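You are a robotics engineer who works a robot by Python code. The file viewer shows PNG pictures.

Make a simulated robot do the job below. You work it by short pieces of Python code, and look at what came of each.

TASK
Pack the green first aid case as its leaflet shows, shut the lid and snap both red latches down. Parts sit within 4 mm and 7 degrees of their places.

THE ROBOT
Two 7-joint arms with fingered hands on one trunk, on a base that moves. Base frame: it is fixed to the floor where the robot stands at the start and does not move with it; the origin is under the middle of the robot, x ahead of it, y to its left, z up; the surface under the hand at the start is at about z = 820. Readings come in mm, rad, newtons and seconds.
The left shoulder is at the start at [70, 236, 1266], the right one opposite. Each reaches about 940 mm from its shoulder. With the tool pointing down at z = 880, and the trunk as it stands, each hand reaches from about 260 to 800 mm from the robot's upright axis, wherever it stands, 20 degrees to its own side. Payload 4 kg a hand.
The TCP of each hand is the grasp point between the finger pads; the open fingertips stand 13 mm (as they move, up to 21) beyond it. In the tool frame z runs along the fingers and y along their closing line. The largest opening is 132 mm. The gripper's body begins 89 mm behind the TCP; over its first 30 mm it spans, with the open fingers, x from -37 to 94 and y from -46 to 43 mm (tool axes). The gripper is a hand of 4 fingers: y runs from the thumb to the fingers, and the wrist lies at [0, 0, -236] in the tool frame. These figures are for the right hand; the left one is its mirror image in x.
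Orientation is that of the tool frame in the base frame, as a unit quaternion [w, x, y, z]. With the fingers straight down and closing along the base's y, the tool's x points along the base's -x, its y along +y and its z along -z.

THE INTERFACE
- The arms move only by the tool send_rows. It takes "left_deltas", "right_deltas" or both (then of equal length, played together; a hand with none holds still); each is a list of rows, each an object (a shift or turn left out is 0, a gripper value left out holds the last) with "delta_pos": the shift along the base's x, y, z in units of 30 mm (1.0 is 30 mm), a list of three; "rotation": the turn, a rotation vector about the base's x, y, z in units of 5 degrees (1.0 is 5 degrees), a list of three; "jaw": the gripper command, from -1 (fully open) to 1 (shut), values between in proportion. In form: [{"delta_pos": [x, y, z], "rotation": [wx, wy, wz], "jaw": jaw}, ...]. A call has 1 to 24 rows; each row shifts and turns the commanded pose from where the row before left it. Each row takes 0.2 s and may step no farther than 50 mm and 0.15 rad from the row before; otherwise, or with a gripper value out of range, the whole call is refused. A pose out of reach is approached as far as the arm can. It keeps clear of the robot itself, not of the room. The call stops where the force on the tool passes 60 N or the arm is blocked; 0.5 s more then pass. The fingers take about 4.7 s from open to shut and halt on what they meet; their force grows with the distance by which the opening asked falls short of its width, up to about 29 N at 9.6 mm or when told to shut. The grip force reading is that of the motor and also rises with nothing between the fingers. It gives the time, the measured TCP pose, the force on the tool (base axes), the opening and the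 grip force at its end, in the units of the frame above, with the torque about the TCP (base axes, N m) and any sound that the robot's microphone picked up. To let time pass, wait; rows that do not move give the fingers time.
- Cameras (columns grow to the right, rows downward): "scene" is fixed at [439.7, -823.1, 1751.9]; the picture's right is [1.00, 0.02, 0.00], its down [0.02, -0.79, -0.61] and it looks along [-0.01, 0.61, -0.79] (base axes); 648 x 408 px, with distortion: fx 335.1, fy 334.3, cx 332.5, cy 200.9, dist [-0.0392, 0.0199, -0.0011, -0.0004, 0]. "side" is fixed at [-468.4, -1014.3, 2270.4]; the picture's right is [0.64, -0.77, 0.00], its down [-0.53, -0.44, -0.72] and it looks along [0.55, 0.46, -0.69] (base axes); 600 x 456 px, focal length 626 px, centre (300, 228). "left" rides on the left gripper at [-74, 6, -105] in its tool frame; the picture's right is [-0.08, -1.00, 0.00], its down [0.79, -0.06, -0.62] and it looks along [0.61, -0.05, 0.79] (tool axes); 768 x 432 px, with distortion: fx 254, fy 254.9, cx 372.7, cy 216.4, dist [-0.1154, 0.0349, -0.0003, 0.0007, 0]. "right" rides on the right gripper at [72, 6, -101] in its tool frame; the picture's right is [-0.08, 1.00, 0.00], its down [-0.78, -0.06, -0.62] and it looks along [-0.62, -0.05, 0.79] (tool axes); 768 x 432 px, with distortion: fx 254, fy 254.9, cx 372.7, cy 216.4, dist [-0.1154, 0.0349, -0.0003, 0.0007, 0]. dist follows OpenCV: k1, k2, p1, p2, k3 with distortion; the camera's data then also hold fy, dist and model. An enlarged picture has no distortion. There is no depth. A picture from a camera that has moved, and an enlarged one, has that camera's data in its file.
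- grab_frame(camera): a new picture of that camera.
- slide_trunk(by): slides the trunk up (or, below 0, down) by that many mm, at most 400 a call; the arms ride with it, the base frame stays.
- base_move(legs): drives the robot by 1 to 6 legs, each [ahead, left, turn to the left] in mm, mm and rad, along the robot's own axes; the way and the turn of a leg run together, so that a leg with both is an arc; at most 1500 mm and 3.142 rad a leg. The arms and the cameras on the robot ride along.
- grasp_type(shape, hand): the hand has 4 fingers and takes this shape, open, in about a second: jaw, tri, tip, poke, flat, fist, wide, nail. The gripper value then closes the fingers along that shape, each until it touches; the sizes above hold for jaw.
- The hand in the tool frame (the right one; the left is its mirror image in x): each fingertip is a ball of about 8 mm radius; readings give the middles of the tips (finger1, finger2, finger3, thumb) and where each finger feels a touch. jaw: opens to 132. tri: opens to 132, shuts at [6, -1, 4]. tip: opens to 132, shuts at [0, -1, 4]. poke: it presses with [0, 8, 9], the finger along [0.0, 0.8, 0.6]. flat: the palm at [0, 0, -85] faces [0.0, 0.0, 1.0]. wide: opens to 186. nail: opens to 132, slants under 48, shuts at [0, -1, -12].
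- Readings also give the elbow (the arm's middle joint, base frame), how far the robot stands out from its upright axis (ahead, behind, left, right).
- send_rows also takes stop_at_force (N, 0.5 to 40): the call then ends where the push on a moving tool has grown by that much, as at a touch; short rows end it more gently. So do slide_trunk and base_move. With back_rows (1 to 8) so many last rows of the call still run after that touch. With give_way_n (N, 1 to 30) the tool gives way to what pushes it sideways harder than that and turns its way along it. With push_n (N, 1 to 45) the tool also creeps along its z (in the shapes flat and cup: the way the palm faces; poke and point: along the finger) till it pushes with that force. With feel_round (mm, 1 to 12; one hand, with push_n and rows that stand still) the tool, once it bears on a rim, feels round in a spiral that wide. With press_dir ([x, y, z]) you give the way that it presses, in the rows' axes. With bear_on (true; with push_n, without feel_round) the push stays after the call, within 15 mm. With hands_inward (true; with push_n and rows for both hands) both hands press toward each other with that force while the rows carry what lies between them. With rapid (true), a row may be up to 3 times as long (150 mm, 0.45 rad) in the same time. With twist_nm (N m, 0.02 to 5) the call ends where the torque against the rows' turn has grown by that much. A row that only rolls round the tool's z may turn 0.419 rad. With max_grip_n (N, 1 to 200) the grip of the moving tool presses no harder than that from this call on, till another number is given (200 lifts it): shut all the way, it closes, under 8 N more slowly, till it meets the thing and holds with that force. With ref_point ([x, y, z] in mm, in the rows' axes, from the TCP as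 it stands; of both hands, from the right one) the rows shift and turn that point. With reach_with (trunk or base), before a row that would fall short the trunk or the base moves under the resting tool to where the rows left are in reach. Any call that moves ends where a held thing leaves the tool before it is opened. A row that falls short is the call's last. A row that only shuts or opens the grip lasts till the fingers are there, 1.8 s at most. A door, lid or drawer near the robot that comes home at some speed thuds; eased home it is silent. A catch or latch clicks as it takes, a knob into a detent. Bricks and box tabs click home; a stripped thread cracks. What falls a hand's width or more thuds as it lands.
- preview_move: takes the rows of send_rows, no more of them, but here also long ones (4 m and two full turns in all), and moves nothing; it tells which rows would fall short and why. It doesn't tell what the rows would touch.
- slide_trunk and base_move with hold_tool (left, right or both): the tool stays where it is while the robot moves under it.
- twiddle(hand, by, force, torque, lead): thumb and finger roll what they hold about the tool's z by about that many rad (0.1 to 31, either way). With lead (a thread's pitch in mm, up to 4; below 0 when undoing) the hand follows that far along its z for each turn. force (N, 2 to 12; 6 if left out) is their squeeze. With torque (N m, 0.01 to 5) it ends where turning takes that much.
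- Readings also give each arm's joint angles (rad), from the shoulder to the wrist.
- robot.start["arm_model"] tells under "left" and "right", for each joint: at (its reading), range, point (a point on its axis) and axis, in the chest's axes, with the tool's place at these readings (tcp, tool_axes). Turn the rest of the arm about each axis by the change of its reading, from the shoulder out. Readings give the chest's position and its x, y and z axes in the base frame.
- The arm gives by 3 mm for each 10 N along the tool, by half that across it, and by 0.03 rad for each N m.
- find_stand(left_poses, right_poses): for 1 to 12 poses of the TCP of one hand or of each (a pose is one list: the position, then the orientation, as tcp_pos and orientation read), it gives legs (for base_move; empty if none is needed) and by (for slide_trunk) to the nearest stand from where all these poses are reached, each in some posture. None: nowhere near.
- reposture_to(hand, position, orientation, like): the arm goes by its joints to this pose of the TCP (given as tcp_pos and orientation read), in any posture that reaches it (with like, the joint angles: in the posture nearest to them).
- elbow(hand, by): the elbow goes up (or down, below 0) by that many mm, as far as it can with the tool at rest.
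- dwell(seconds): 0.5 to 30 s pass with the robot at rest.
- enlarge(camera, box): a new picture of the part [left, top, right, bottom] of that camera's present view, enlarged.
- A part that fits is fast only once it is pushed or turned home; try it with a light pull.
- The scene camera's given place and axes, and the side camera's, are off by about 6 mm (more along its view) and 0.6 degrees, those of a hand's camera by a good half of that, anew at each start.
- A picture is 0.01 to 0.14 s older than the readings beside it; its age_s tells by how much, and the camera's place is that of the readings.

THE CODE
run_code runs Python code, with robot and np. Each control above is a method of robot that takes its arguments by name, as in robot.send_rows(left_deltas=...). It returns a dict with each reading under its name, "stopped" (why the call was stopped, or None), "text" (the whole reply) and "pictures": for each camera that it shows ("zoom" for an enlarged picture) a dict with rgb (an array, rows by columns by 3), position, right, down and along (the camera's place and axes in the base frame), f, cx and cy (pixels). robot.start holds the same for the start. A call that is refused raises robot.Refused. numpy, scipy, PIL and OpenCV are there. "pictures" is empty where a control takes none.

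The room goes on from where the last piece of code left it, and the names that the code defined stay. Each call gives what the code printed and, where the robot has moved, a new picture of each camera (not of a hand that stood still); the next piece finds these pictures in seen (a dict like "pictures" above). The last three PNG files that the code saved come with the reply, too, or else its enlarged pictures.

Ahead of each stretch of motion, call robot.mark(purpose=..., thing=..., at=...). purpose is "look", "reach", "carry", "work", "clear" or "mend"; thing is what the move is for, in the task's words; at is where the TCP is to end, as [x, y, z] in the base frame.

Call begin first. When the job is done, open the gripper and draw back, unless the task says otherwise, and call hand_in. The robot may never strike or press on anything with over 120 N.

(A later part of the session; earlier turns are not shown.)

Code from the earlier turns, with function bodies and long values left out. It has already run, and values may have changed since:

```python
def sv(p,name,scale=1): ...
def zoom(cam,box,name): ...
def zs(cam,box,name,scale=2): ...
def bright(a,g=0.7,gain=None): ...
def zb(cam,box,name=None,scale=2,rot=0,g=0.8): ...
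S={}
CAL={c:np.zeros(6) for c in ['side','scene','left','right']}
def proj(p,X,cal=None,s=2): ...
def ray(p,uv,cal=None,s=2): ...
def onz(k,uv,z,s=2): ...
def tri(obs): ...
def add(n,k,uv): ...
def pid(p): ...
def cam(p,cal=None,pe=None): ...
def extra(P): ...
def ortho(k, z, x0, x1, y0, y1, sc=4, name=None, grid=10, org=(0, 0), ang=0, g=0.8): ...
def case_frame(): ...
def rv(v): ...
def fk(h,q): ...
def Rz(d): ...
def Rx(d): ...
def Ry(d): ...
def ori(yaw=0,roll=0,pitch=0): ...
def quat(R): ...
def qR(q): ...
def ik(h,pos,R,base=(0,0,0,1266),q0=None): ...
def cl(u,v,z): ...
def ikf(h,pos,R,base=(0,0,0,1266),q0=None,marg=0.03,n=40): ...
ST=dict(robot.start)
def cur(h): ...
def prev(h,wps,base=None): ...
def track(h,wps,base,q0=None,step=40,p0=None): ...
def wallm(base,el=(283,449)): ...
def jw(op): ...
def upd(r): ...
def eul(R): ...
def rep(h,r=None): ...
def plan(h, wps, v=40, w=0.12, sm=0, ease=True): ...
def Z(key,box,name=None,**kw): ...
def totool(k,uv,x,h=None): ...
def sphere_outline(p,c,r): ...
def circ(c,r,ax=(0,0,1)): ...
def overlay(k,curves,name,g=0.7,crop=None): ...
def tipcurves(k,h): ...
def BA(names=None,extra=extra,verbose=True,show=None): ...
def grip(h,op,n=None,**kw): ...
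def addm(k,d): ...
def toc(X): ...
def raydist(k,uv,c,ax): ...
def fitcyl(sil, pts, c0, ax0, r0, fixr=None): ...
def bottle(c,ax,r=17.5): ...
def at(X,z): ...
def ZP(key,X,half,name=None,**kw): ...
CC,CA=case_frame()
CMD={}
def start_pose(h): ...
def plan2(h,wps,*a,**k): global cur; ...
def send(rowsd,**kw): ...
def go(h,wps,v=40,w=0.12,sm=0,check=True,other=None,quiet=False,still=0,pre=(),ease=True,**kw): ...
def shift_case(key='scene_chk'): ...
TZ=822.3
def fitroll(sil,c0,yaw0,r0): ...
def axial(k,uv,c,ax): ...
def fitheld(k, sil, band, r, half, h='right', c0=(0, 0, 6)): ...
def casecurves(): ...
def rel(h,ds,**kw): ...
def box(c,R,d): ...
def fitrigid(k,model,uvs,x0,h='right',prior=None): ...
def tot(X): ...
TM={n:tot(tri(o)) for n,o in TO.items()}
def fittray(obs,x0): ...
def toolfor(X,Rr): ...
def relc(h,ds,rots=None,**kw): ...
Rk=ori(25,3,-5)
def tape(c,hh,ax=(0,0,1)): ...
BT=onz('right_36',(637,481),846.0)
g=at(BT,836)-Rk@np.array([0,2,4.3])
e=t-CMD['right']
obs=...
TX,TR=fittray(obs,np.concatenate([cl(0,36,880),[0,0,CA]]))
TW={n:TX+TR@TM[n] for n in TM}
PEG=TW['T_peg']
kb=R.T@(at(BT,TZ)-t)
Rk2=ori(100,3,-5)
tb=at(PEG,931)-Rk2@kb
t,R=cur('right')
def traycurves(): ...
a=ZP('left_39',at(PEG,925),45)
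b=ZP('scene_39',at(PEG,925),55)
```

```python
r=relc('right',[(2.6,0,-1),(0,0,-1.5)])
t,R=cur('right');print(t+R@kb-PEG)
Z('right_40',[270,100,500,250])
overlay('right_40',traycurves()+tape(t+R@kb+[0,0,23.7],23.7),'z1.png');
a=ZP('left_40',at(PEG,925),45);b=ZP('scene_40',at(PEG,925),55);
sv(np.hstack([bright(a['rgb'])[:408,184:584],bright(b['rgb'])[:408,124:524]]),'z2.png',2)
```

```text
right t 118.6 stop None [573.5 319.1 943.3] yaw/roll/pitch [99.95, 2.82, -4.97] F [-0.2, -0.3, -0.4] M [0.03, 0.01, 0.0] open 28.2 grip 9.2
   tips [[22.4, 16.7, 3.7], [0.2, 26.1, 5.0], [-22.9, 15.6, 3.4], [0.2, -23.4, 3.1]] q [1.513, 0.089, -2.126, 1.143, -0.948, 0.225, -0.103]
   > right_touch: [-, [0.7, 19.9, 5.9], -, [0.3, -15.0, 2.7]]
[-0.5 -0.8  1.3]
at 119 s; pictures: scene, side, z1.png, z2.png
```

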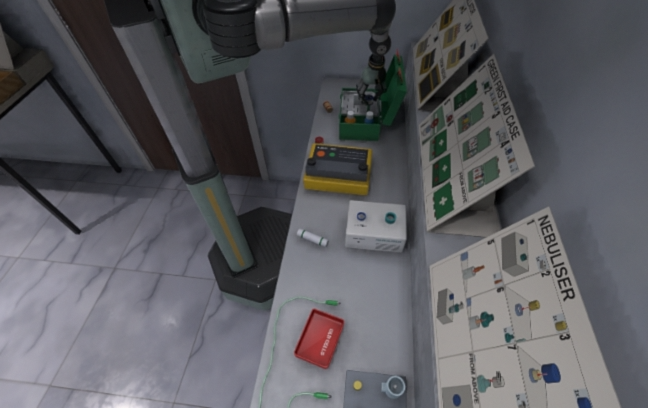

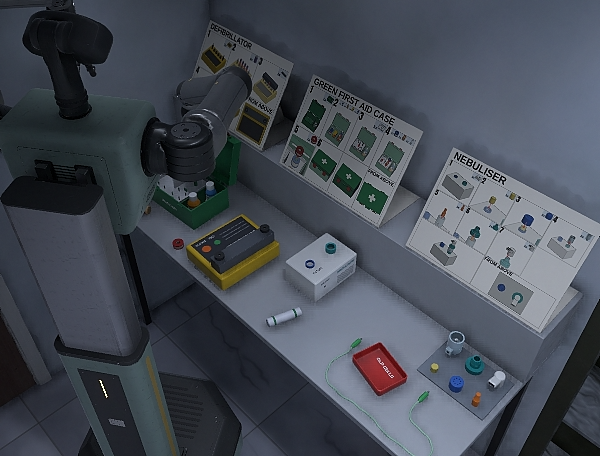

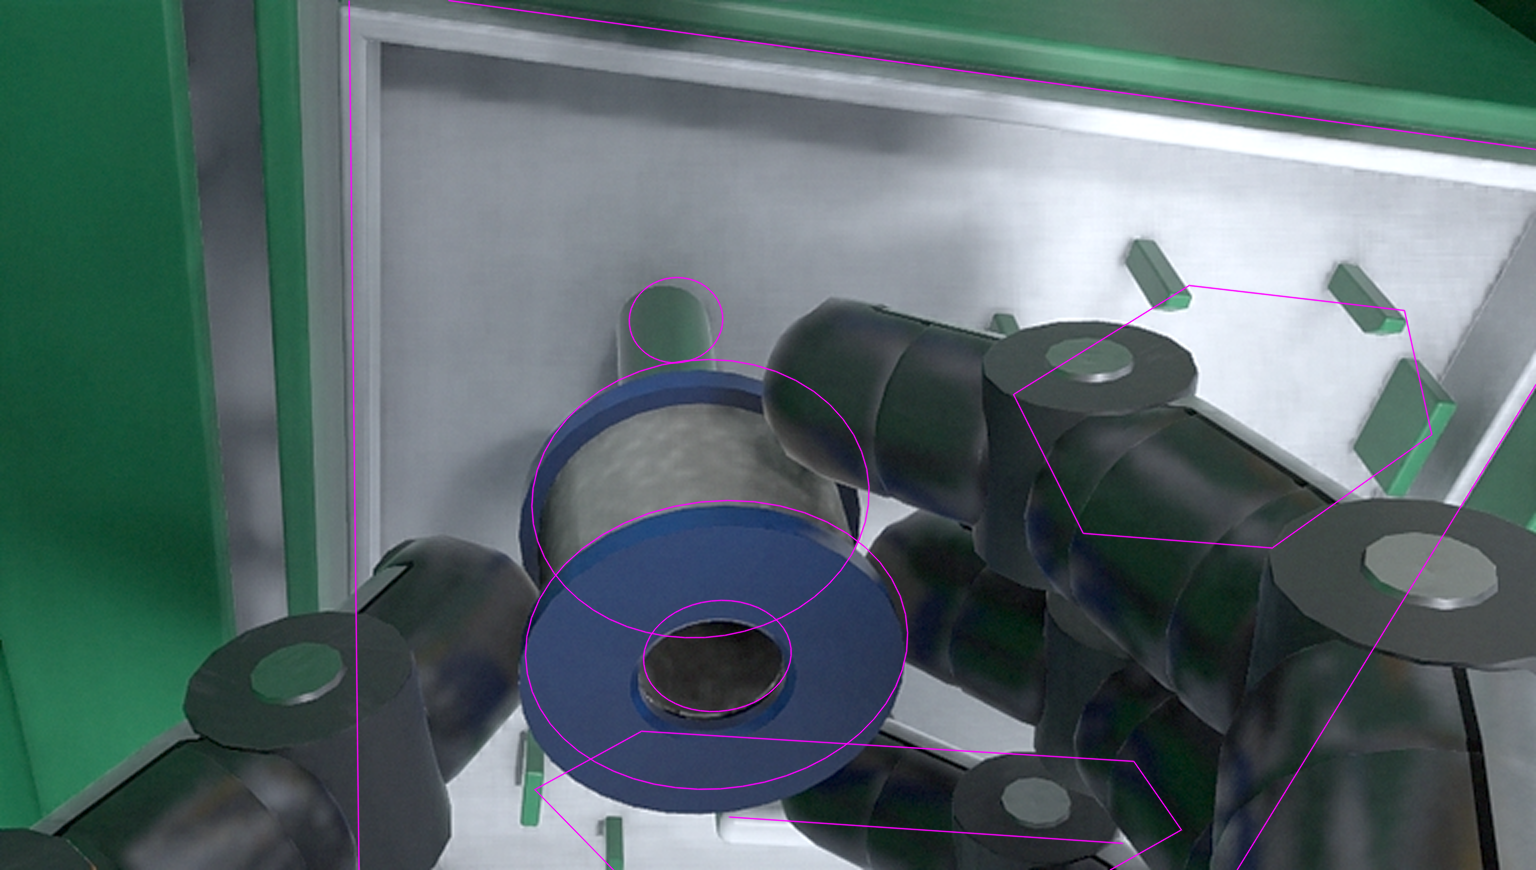

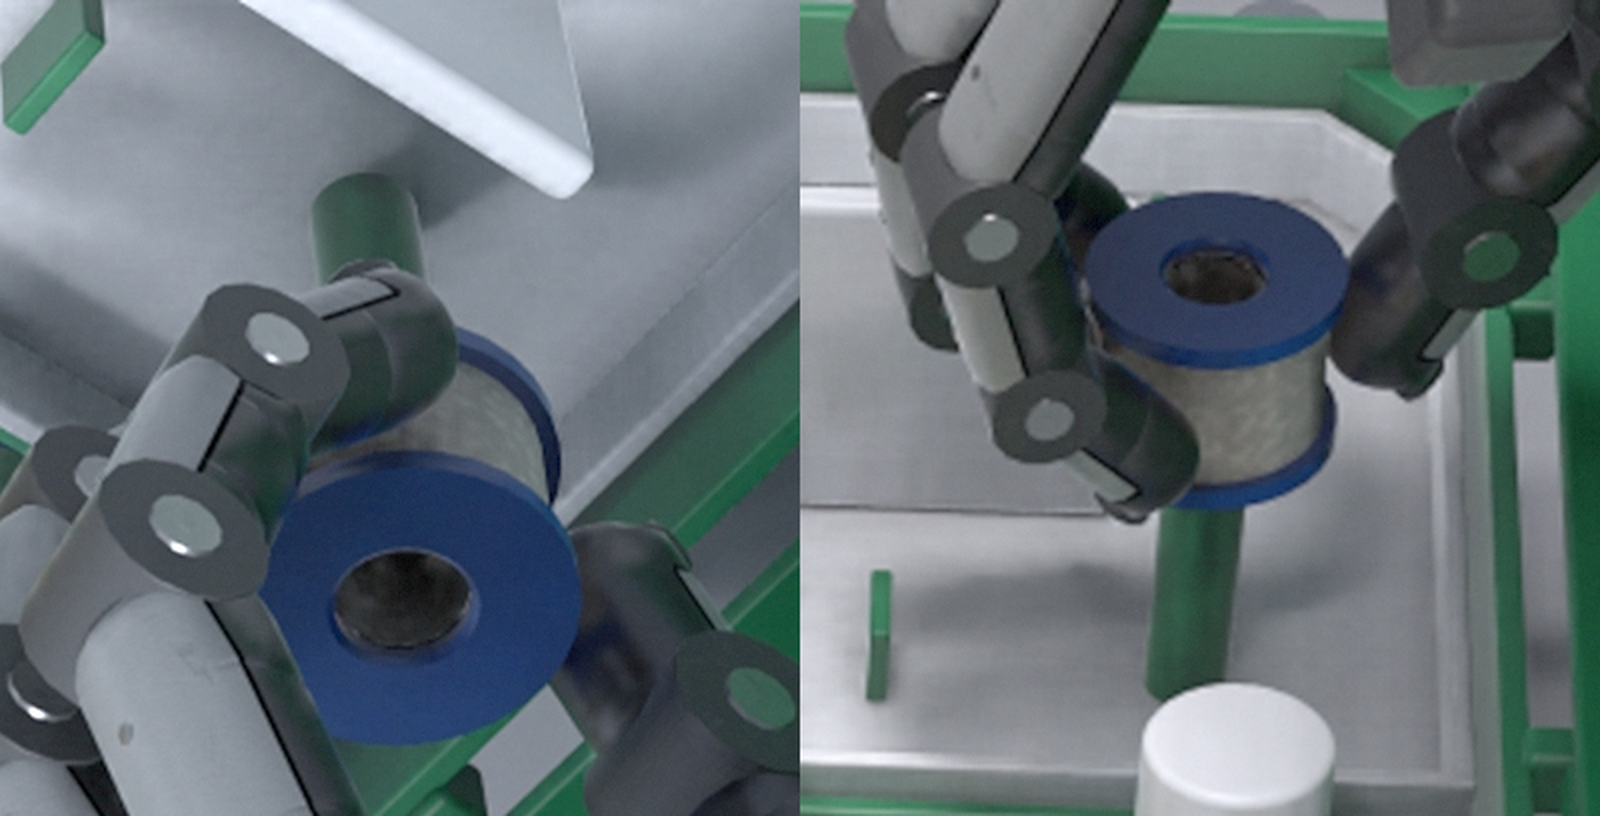

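```python
r=relc('right',[(0.6,0.7,-2),(0,0,-4)]+[(0,0,-5)]*7+[(0,0,-2.5)],stop_at_force=3)
t,R=cur('right');print(t+R@kb-PEG)
Z('right_41',[270,100,500,270],'z1.png',g=0.6);
```

```text
right t 121.3 stop stopped in row 10 (right hand): the force on the tool changed by as much as was asked; the commanded pose now lies on the row's line, as far along as the tool got [574.7 321.2 900.8] yaw/roll/pitch [99.95, 2.74, -5.04] F [-2.3, 0.6, 0.8] M [-0.01, -0.04, 0.03] open 27.6 grip 9.0
   tips [[22.4, 16.7, 3.7], [-0.3, 25.0, 5.1], [-22.9, 15.6, 3.4], [0.2, -23.4, 3.1]] q [1.428, 0.042, -2.159, 1.023, -0.899, 0.225, -0.147]
   > right_touch: [-, [0.0, 19.9, 5.1], -, [0.3, -16.2, 4.5]]
   > stopped in row 10 (right hand): the force on the tool changed by as much as was asked; the commanded pose now lies on the row's line, as far along as the tool got
[  0.8   1.4 -41.2]
at 121 s; pictures: scene, right, side, z1.png
```

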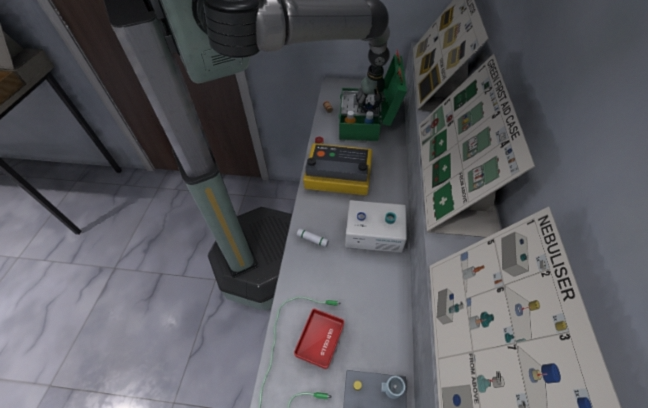

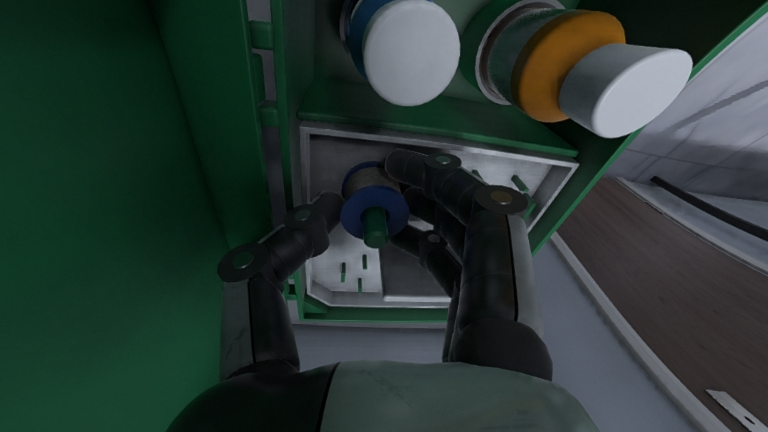

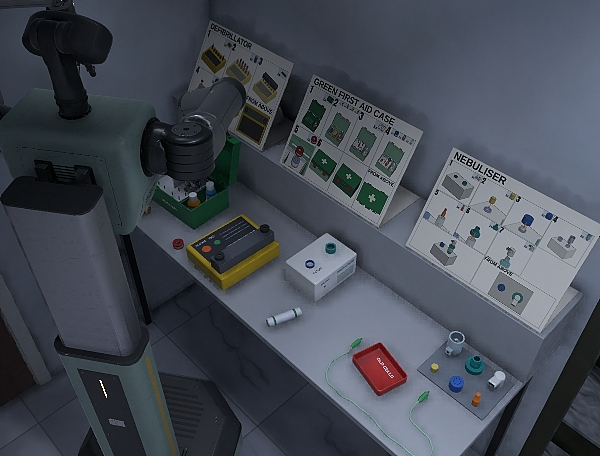

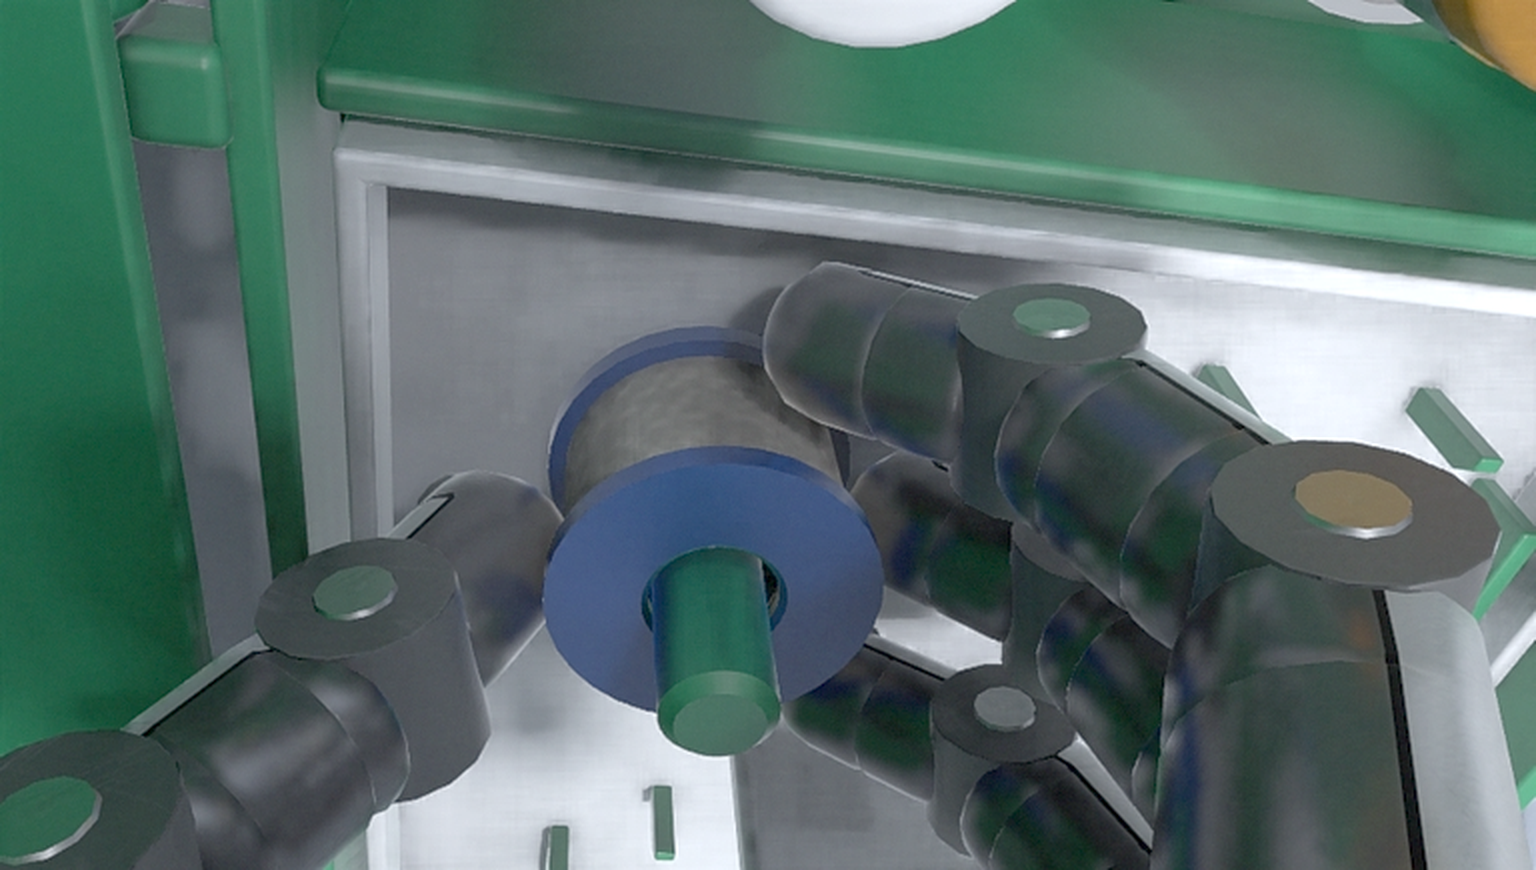

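```python
def segd(a,b,p):
    t=np.clip((p-a)@(b-a)/((b-a)@(b-a)),0,1);return np.linalg.norm(a+t*(b-a)-p)
def clear2d(th,drop,up,rel_,fin=True):
    F=np.array([(24,4.9),(39,-14),(47.5,-46.5)]) if rel_ else np.array([(19.3,4.9),(34,-14.5),(44.4,-46.5)])
    T=np.array([(-25.5,3.8),(-33.5,-16),(-52,-45)]) if rel_ else np.array([(-20.8,3.6),(-28,-16),(-46.5,-44.5)])
    c,s=np.cos(np.radians(th)),np.sin(np.radians(th))
    def w(A): y=A[:,0];h=4.3+up-A[:,1];return np.stack([y*c-h*s,y*s+h*c+drop],1)
    F,T=w(F),w(T)
    cf=min(segd(F[i],F[i+1],np.array(p))-r_ for i in(0,1) for p,r_ in[((40.2,10.9),10.8),((36.2,-1.5),9.5)])
    ct=min(segd(T[i],T[i+1],np.array((-37,z)))-(10,11)[i] for i in(0,1) for z in np.linspace(0,35.7,12))
    if T[2][0]<-37 and np.interp(35.7,T[:,1],T[:,0])<-37: ct=-20
    return round(cf,1),round(ct,1),round(min(F[0,1],T[0,1])-9.5+13.3,1)
for up in (1,3):
  for drop in (0,4,8,12):
    print(up,drop,[(th,)+tuple(map(float,clear2d(th,drop,up,False)))+tuple(map(float,clear2d(th,drop,up,True)[:2])) for th in(-10,-5,0,5,10,15)])
sil=[('right_1a',uv) for uv in[(936,56),(1081,70),(857,474),(976,489)]]+[('right_6b',uv) for uv in[(497,75),(587,83),(434,339),(512,349)]]+[('side_parts',uv) for uv in[(491,511),(516,584),(676,444),(700,514)]]
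c,ax,rr=fitroll(sil,(367,-261),-23,13.2);s=[axial(k,uv,c,ax) for k,uv in sil];print(np.round(s,1),rr)
GC=c+ax*np.mean(s);GY=np.degrees(np.arctan2(ax[1],ax[0]));print(GC,GY,axial('right_1a',(846,545),GC,ax),axial('right_6b',(513,8),GC,ax))
t,R=cur('right')
robot.mark(purpose='clear',thing='blue tape',at=(t+[-5,0,50]).tolist())
r=send({'right':[{'delta_pos':[-1.5/30,0,0],'jaw':jw(42)},{'delta_pos':[-1.5/30,0,0]},{},{},{'delta_pos':[0,0,4/30]},{'delta_pos':[0,0,10/30]},{'delta_pos':[0,0,16/30]},{'delta_pos':[0,0,20/30]}]});rep('right')
Z('right_42',[230,60,540,260],'z1.png',g=0.6);
```

```text
1 0 [(-10, -6.6, -2.8, 0.8, -10.8, -7.3), (-5, -3.5, -7.0, 2.5, -7.7, -20.0), (0, -0.5, -20.0, 4.2, -4.6, -20.0), (5, 2.3, -20.0, 3.7, -1.8, -20.0), (10, 4.9, -20.0, 1.9, 0.8, -20.0), (15, 7.2, -20.0, 0.1, 3.2, -20.0)]
1 4 [(-10, -3.7, -1.2, 4.8, -7.8, -5.8), (-5, -0.8, -5.1, 6.5, -4.9, -9.6), (0, 1.9, -9.1, 8.2, -2.2, -20.0), (5, 4.4, -20.0, 7.7, 0.4, -20.0), (10, 6.7, -20.0, 5.9, 2.7, -20.0), (15, 8.7, -20.0, 4.1, 4.8, -20.0)]
1 8 [(-10, -0.7, 0.4, 8.8, -4.8, -4.2), (-5, 1.9, -3.2, 10.5, -2.2, -7.8), (0, 4.3, -6.9, 12.2, 0.3, -20.0), (5, 6.6, -10.8, 11.7, 2.6, -20.0), (10, 8.5, -20.0, 9.9, 4.6, -20.0), (15, 10.2, -20.0, 8.1, 6.4, -20.0)]
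1 12 [(-10, 2.2, 1.9, 12.8, -1.9, -2.7), (-5, 4.6, -1.3, 14.5, 0.6, -5.9), (0, 6.8, -4.8, 16.2, 2.8, -9.3), (5, 8.7, -8.3, 15.7, 4.8, -20.0), (10, 10.3, -20.0, 13.9, 6.5, -20.0), (15, 11.7, -20.0, 12.1, 8.0, -20.0)]
3 0 [(-10, -5.4, -1.7, 2.8, -9.6, -6.2), (-5, -2.2, -5.9, 4.5, -6.4, -10.4), (0, 0.7, -10.2, 6.2, -3.4, -20.0), (5, 3.5, -20.0, 5.7, -0.6, -20.0), (10, 6.1, -20.0, 3.8, 2.1, -20.0), (15, 8.4, -20.0, 2.0, 4.4, -20.0)]
3 4 [(-10, -2.5, -0.1, 6.8, -6.6, -4.7), (-5, 0.4, -4.0, 8.5, -3.7, -8.6), (0, 3.1, -8.0, 10.2, -0.9, -20.0), (5, 5.6, -20.0, 9.7, 1.6, -20.0), (10, 7.9, -20.0, 7.8, 4.0, -20.0), (15, 9.9, -20.0, 6.0, 6.0, -20.0)]
3 8 [(-10, 0.5, 1.4, 10.8, -3.6, -3.2), (-5, 3.1, -2.1, 12.5, -0.9, -6.7), (0, 5.6, -5.8, 14.2, 1.6, -10.4), (5, 7.8, -9.7, 13.7, 3.8, -20.0), (10, 9.7, -20.0, 11.8, 5.9, -20.0), (15, 11.4, -20.0, 10.0, 7.6, -20.0)]
3 12 [(-10, 3.4, 3.0, 14.8, -0.6, -1.5), (-5, 5.8, -0.2, 16.5, 1.8, -4.9), (0, 8.0, -3.7, 18.2, 4.1, -8.3), (5, 9.9, -7.2, 17.7, 6.0, -20.0), (10, 11.5, -10.9, 15.8, 7.8, -20.0), (15, 12.9, -20.0, 14.0, 9.3, -20.0)]
[-0.2, 0.2, -0.1, 0.4, -0.1, 0.1, 0.1, 0.2, -0.2, 0.5, -0.6, 0.1, -0.5]
[-35.7 -35.7  35.3  34.7 -35.4 -35.5  34.8  34.4 -34.5 -34.9  35.8  35.4] 13.066618614123156
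[ 366.6 -261.7  834.9] -24.631192716232654 50.7212145086502 -50.212431517810565
right t 123.3 stop None [572.  321.2 950.6] yaw/roll/pitch [99.95, 2.74, -5.04] F [0.4, 0.3, 1.7] M [0.01, 0.0, -0.03] open 42.4 grip 0.0
   tips [[22.7, 28.0, 4.8], [0.3, 28.8, 6.8], [-22.3, 28.8, 5.2], [0.2, -31.1, 4.2]] q [1.52, 0.096, -2.101, 1.161, -0.969, 0.211, -0.099]
at 123 s; pictures: scene, right, side, z1.png
```

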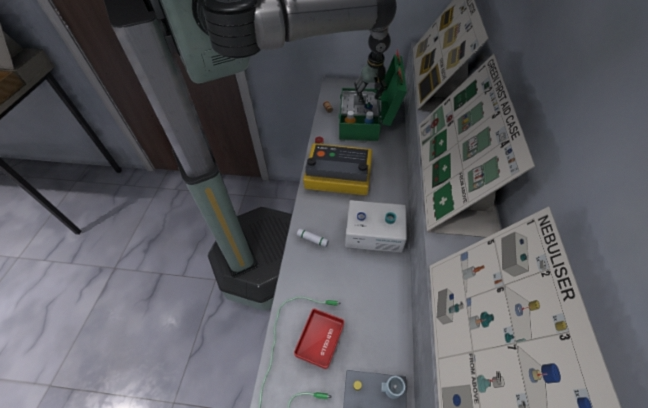

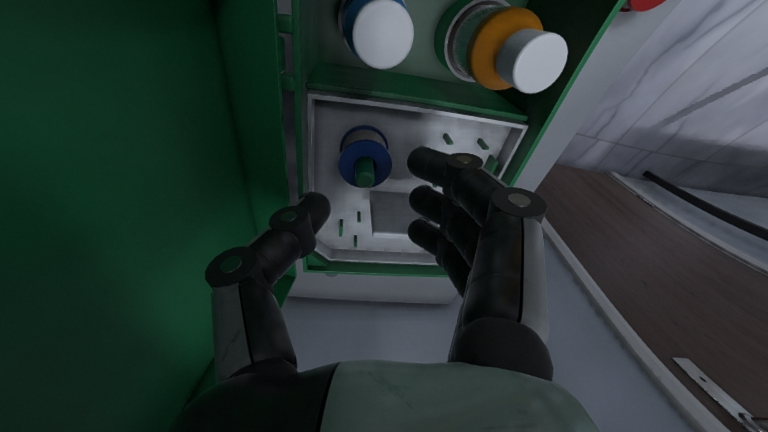

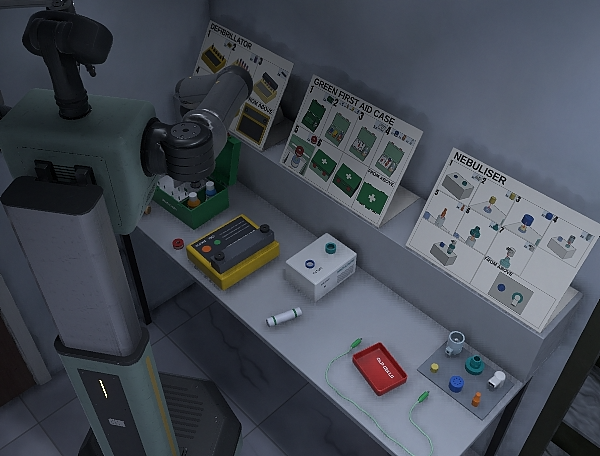

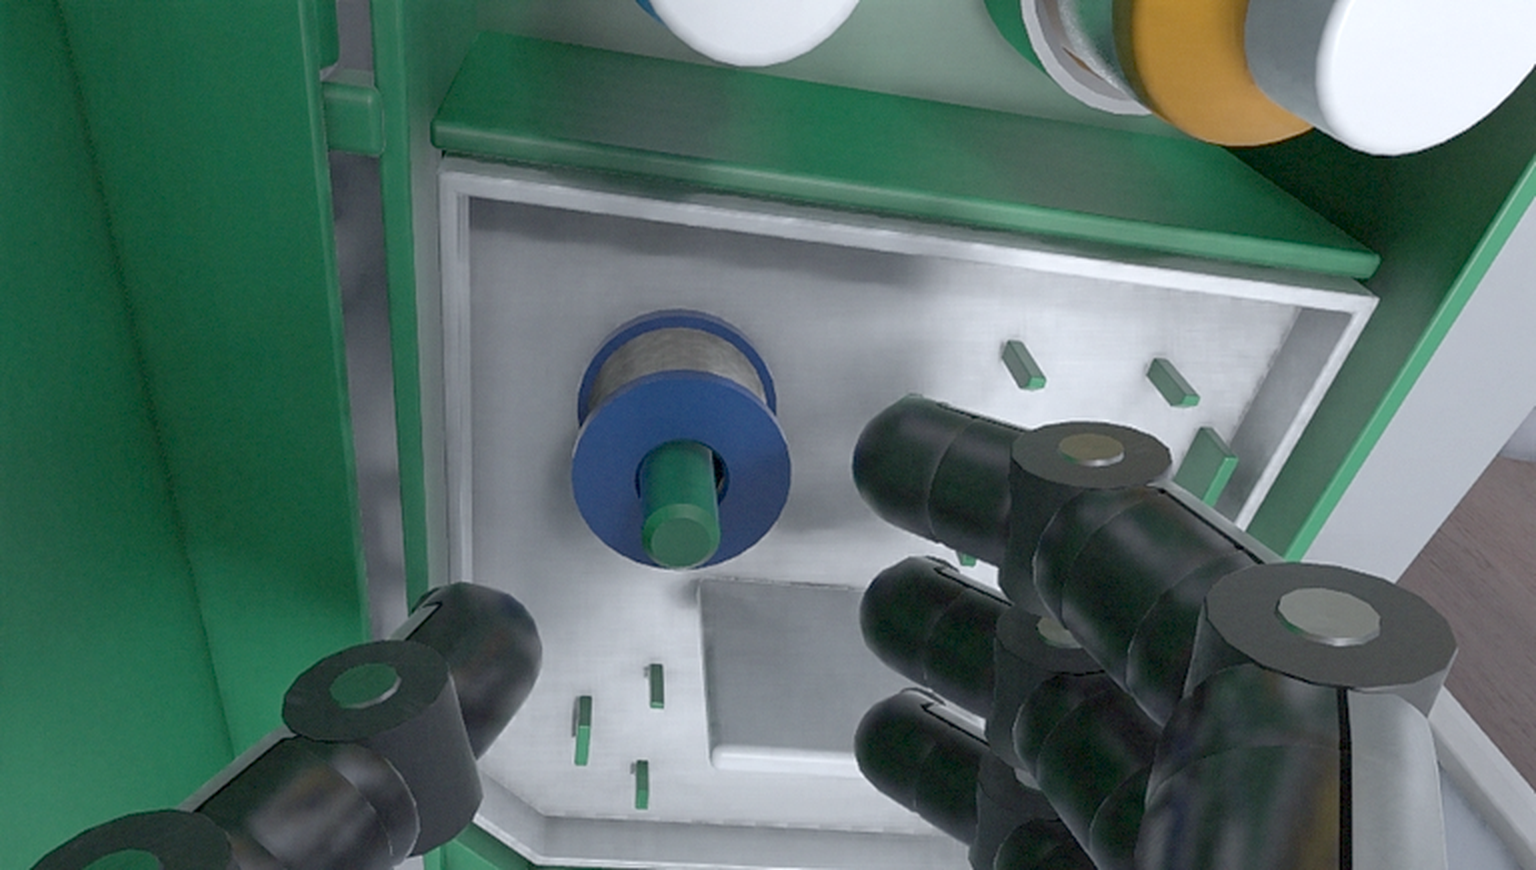

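```python
gax=Rz(GY)[:,0];GC[2]=TZ+13.1
G=GC-27.6*gax;Rg=ori(GY,5,-7);gp=np.array([0,-0.3,5.3])
tb=G-Rg@gp
t,R=cur('right')
robot.mark(purpose='reach',thing='white gauze roll',at=tb.tolist())
r=go('right',[(t+[-15,-10,35],None),([520,150,990],ori(80,3,-5),44),([420,-160,980],ori(0,4,-6)),(tb+[8,15,100],Rg),(tb+[0,0,42],Rg)],v=42,w=0.14,sm=10)
Z('right_43',[230,80,540,280])
def rollc(c,ax,r,ss): return [circ(c+ax*s,r,ax) for s in ss]
overlay('right_43',rollc(GC,gax,13.1,(-35.2,35.2,-52.5)),'z1.png');
```

```text
21 rows; target [ 340.8 -250.1  882.7] cmd [ 340.7 -250.1  882.7]
right t 128.0 stop None [ 344.  -254.9  882.9] yaw/roll/pitch [-24.82, 5.21, -7.08] F [0.2, 0.1, 0.5] M [0.02, -0.03, 0.01] open 43.6 grip 0.0
   tips [[23.2, 30.4, 4.8], [-0.6, 30.5, 6.7], [-23.4, 30.6, 5.7], [-0.2, -32.0, 4.2]] q [0.735, 1.667, -2.328, 2.265, 0.218, -0.653, 0.75]
at 128 s; pictures: scene, right, side, z1.png
```

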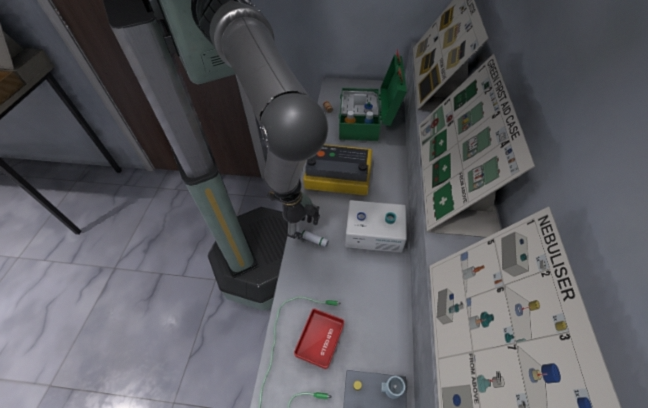

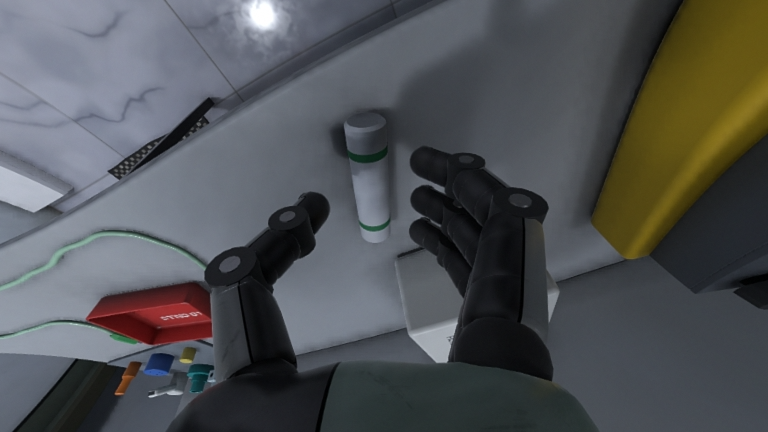

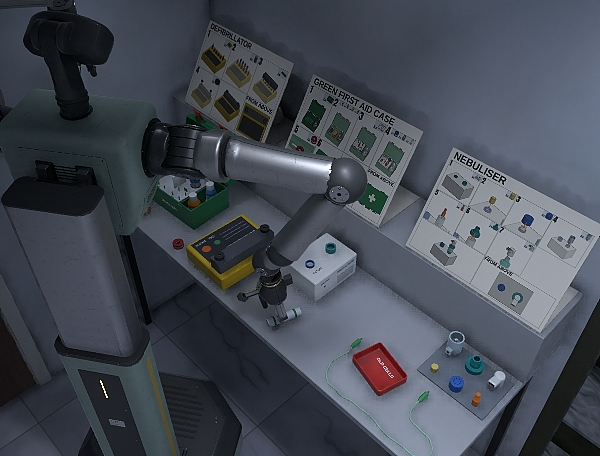

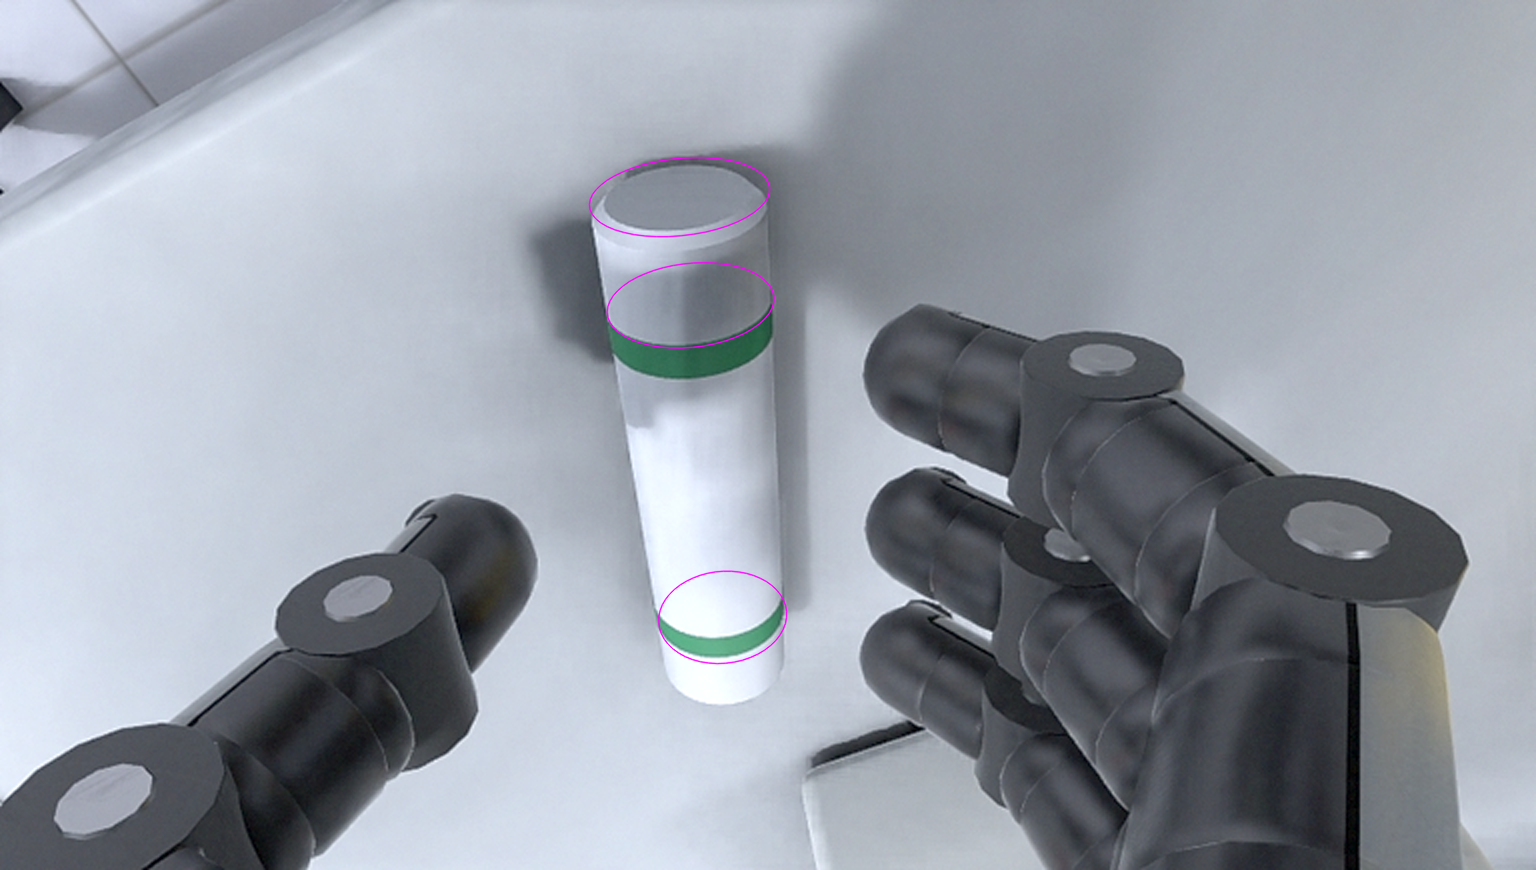

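```python
print(rep('right'))
print(tb, G, GC, gax, CMD)
print(list(S.keys())[-10:])
```

```text
right t 128.0 stop None [ 344.  -254.9  882.9] yaw/roll/pitch [-24.82, 5.21, -7.08] F [0.2, 0.1, 0.5] M [0.02, -0.03, 0.01] open 43.6 grip 0.0
   tips [[23.2, 30.4, 4.8], [-0.6, 30.5, 6.7], [-23.4, 30.6, 5.7], [-0.2, -32.0, 4.2]] q [0.735, 1.667, -2.328, 2.265, 0.218, -0.653, 0.75]
None
[ 340.8 -250.1  840.7] [ 341.5 -250.2  835.4] [ 366.6 -261.7  835.4] [ 0.9 -0.4  0. ] {'right': array([ 340.7, -250.1,  882.7])}
['right_38', 'right_39', 'left_39', 'scene_39', 'right_40', 'left_40', 'scene_40', 'right_41', 'right_42', 'right_43']
at 128 s; pictures: none, as the robot has not moved
```

```python
print({k:toc(v) for k,v in TW.items()})
print(CAL)
```

```text
{'B_FR': array([-51.4, -23. , 896.2]), 'B_FL': array([-51.1,  13.9, 895.2]), 'B_BR': array([-23.6, -22.9, 896.1]), 'B_BL': array([-23.3,  14. , 895.6]), 'B_sB': array([ -8.3,  -4.4, 892.9]), 'B_sF': array([-66.4,  -4.8, 892.9]), 'G_FR': array([-47.9,  58.6, 893.3]), 'G_FL': array([-48. ,  92. , 893.3]), 'G_BR': array([ 31.7,  58.8, 893.4]), 'G_BL': array([ 31.4,  92.2, 894. ]), 'G_sF': array([-63.5,  75.8, 891.5]), 'G_sB': array([ 46.7,  75.6, 891. ]), 'T_FL': array([-74.9, 114.6, 894.9]), 'T_FR': array([-75.2, -43. , 894.6]), 'T_BR': array([ 73.8, -43.2, 894.7]), 'T_BL1': array([ 55.1, 114.4, 895.1]), 'T_BL2': array([ 74. ,  95.4, 895.1]), 'T_peg': array([ 34.7,  -4.5, 924.2]), 'T_FRb': array([-75.1, -42.9, 879.5]), 'T_FLb': array([-75.4, 114.5, 879.4]), 'fin_F': array([-26. ,  35.9, 932. ]), 'fin_B': array([ 24.9,  36.2, 931. ]), 'T_BRb': array([ 73.9, -43.2, 879.6])}
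{'side': array([ 2.1,  2.9,  0.8, -0. ,  0. , -0. ]), 'scene': array([-3.3, -2.3,  3.9, -0. ,  0. ,  0. ]), 'left': array([-1.4,  0.2, 11.5, -0. ,  0. ,  0. ]), 'right': array([  0.4,  -0.1, -12.8,   0. ,   0. ,   0. ])}
at 128 s; pictures: none, as the robot has not moved
```

```python
ZP('right_44',GC,70)
overlay('right_44',rollc(GC,gax,13.1,[-52.5,-35,35,52.5]),'z1.png')
ZP('scene_44',GC+[0,0,30],110,'z2.png')
Z('side_44',[0,0,600,456],'z3.png')
```

```text
at 128 s; pictures: z1.png, z2.png, z3.png
```

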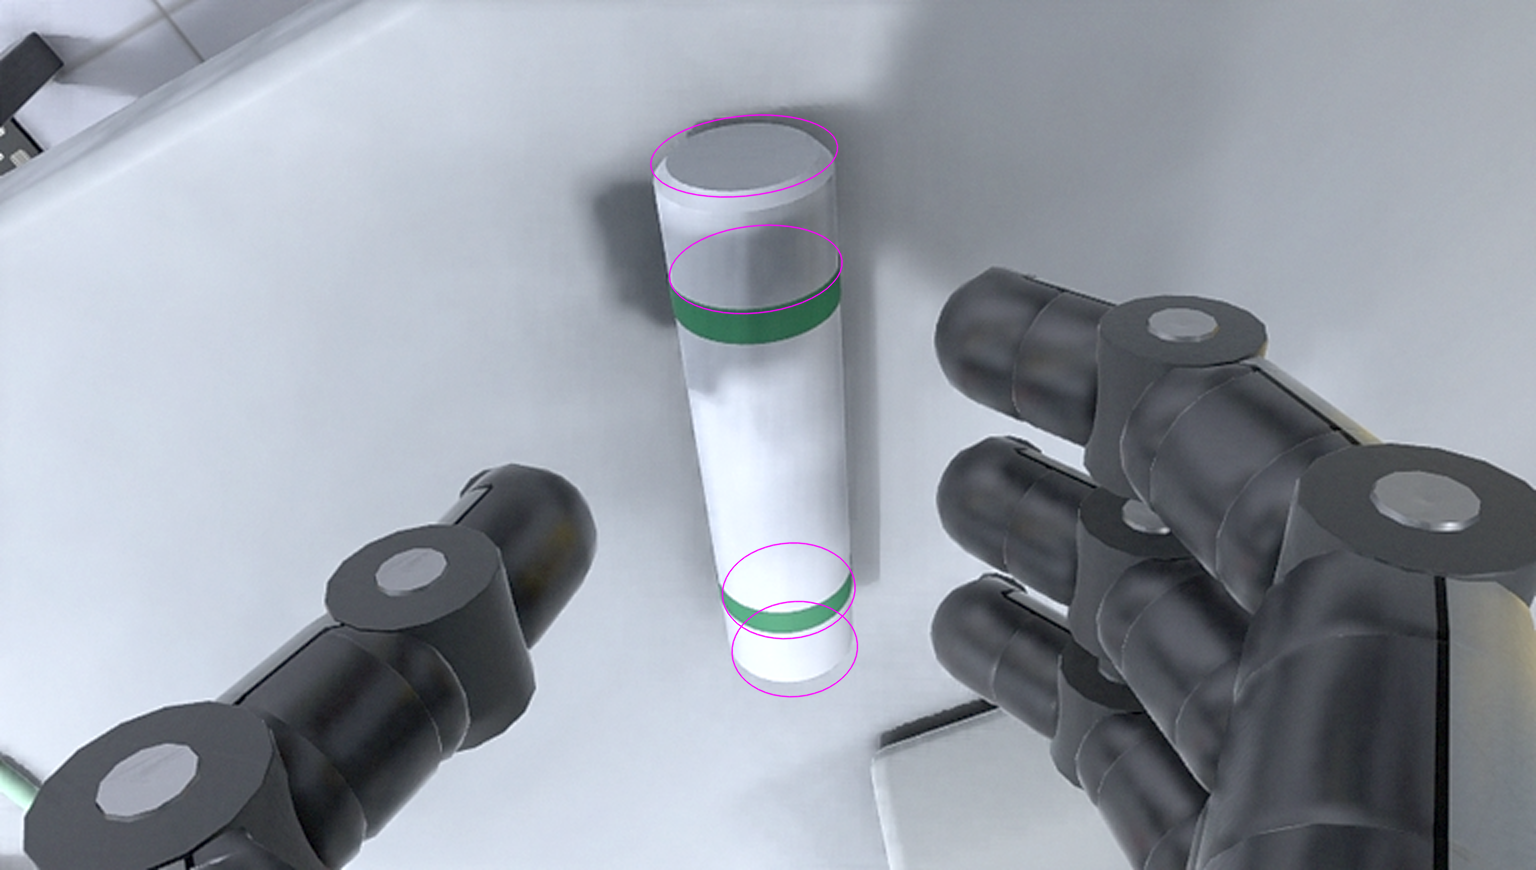

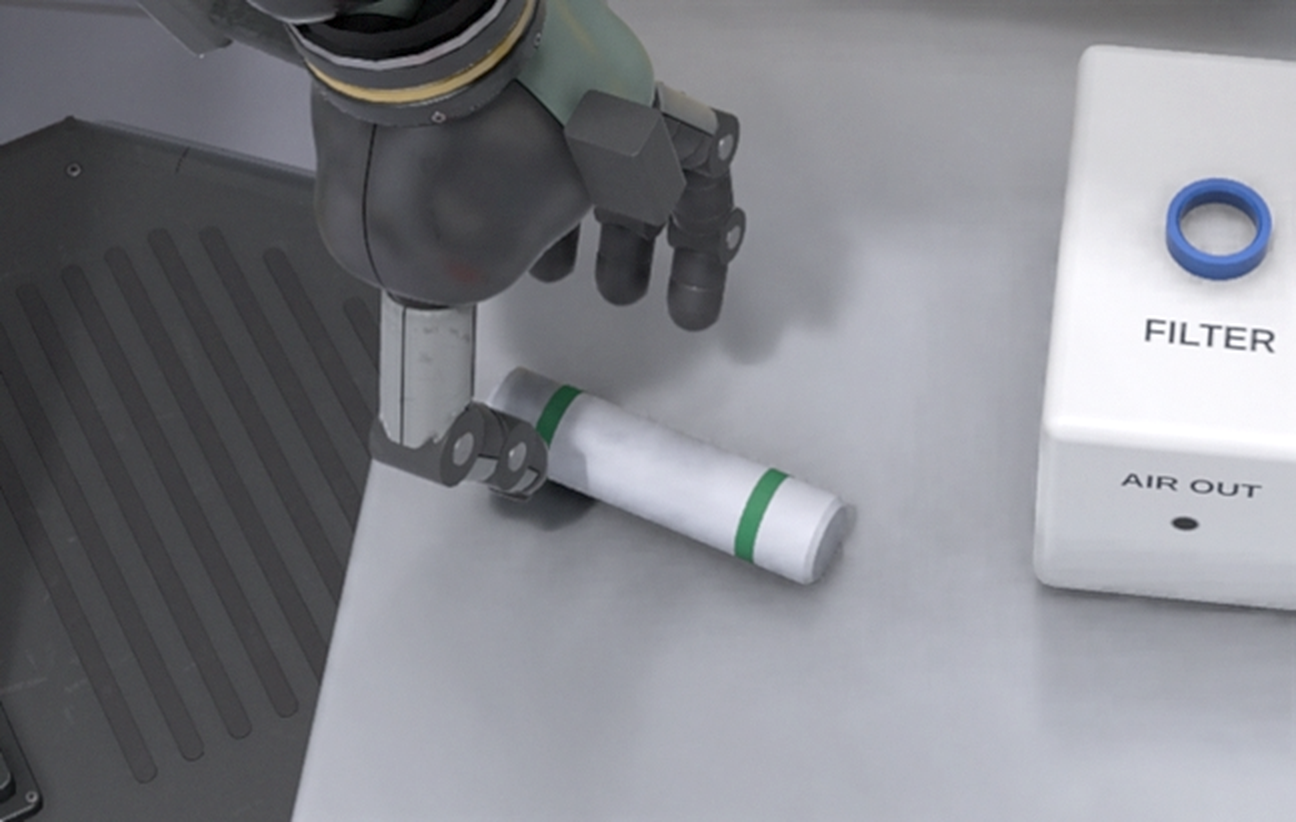

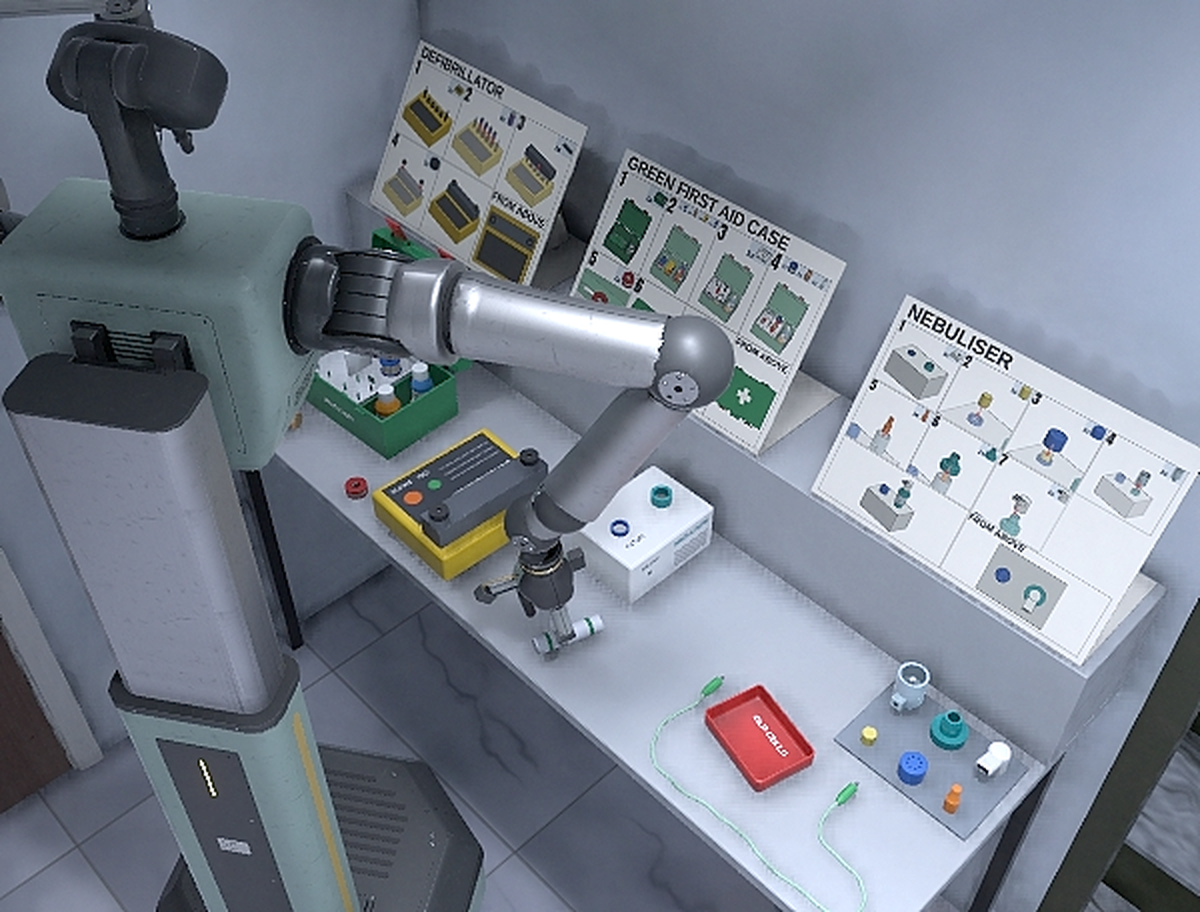

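```python
robot.mark(purpose='reach',thing='white gauze roll',at=tb.tolist())
r=go('right',[(tb+[-0.8,1.2,0.3],Rg)],v=16)
t,R=cur('right')
print('G in tool',R.T@(G-t)); print('tips z',[(t+R@np.array(p))[2] for p in ST['right_fingertips']])
ZP('right_45',GC,70)
overlay('right_45',rollc(GC,gax,13.1,[-52.5,-35,35,52.5]),'z1.png')
```

```text
4 rows; target [ 340.  -248.9  841. ] cmd [ 339.2 -247.7  840.9]
right t 129.5 stop None [ 343.6 -251.5  842. ] yaw/roll/pitch [-24.36, 5.04, -7.02] F [0.5, -0.2, -0.8] M [0.03, -0.02, 0.0] open 43.6 grip 0.0
   tips [[23.2, 30.4, 4.8], [-0.6, 30.5, 6.7], [-23.4, 30.6, 5.7], [-0.2, -32.0, 4.2]] q [0.506, 1.515, -2.145, 2.149, 0.269, -0.66, 0.806]
G in tool [ 3.2 -0.3  6.3]
tips z [np.float64(837.102608166801), np.float64(838.1286052099317), np.float64(841.9000910267619), np.float64(835.0603853532939)]
at 129 s; pictures: scene, right, side, z1.png
```

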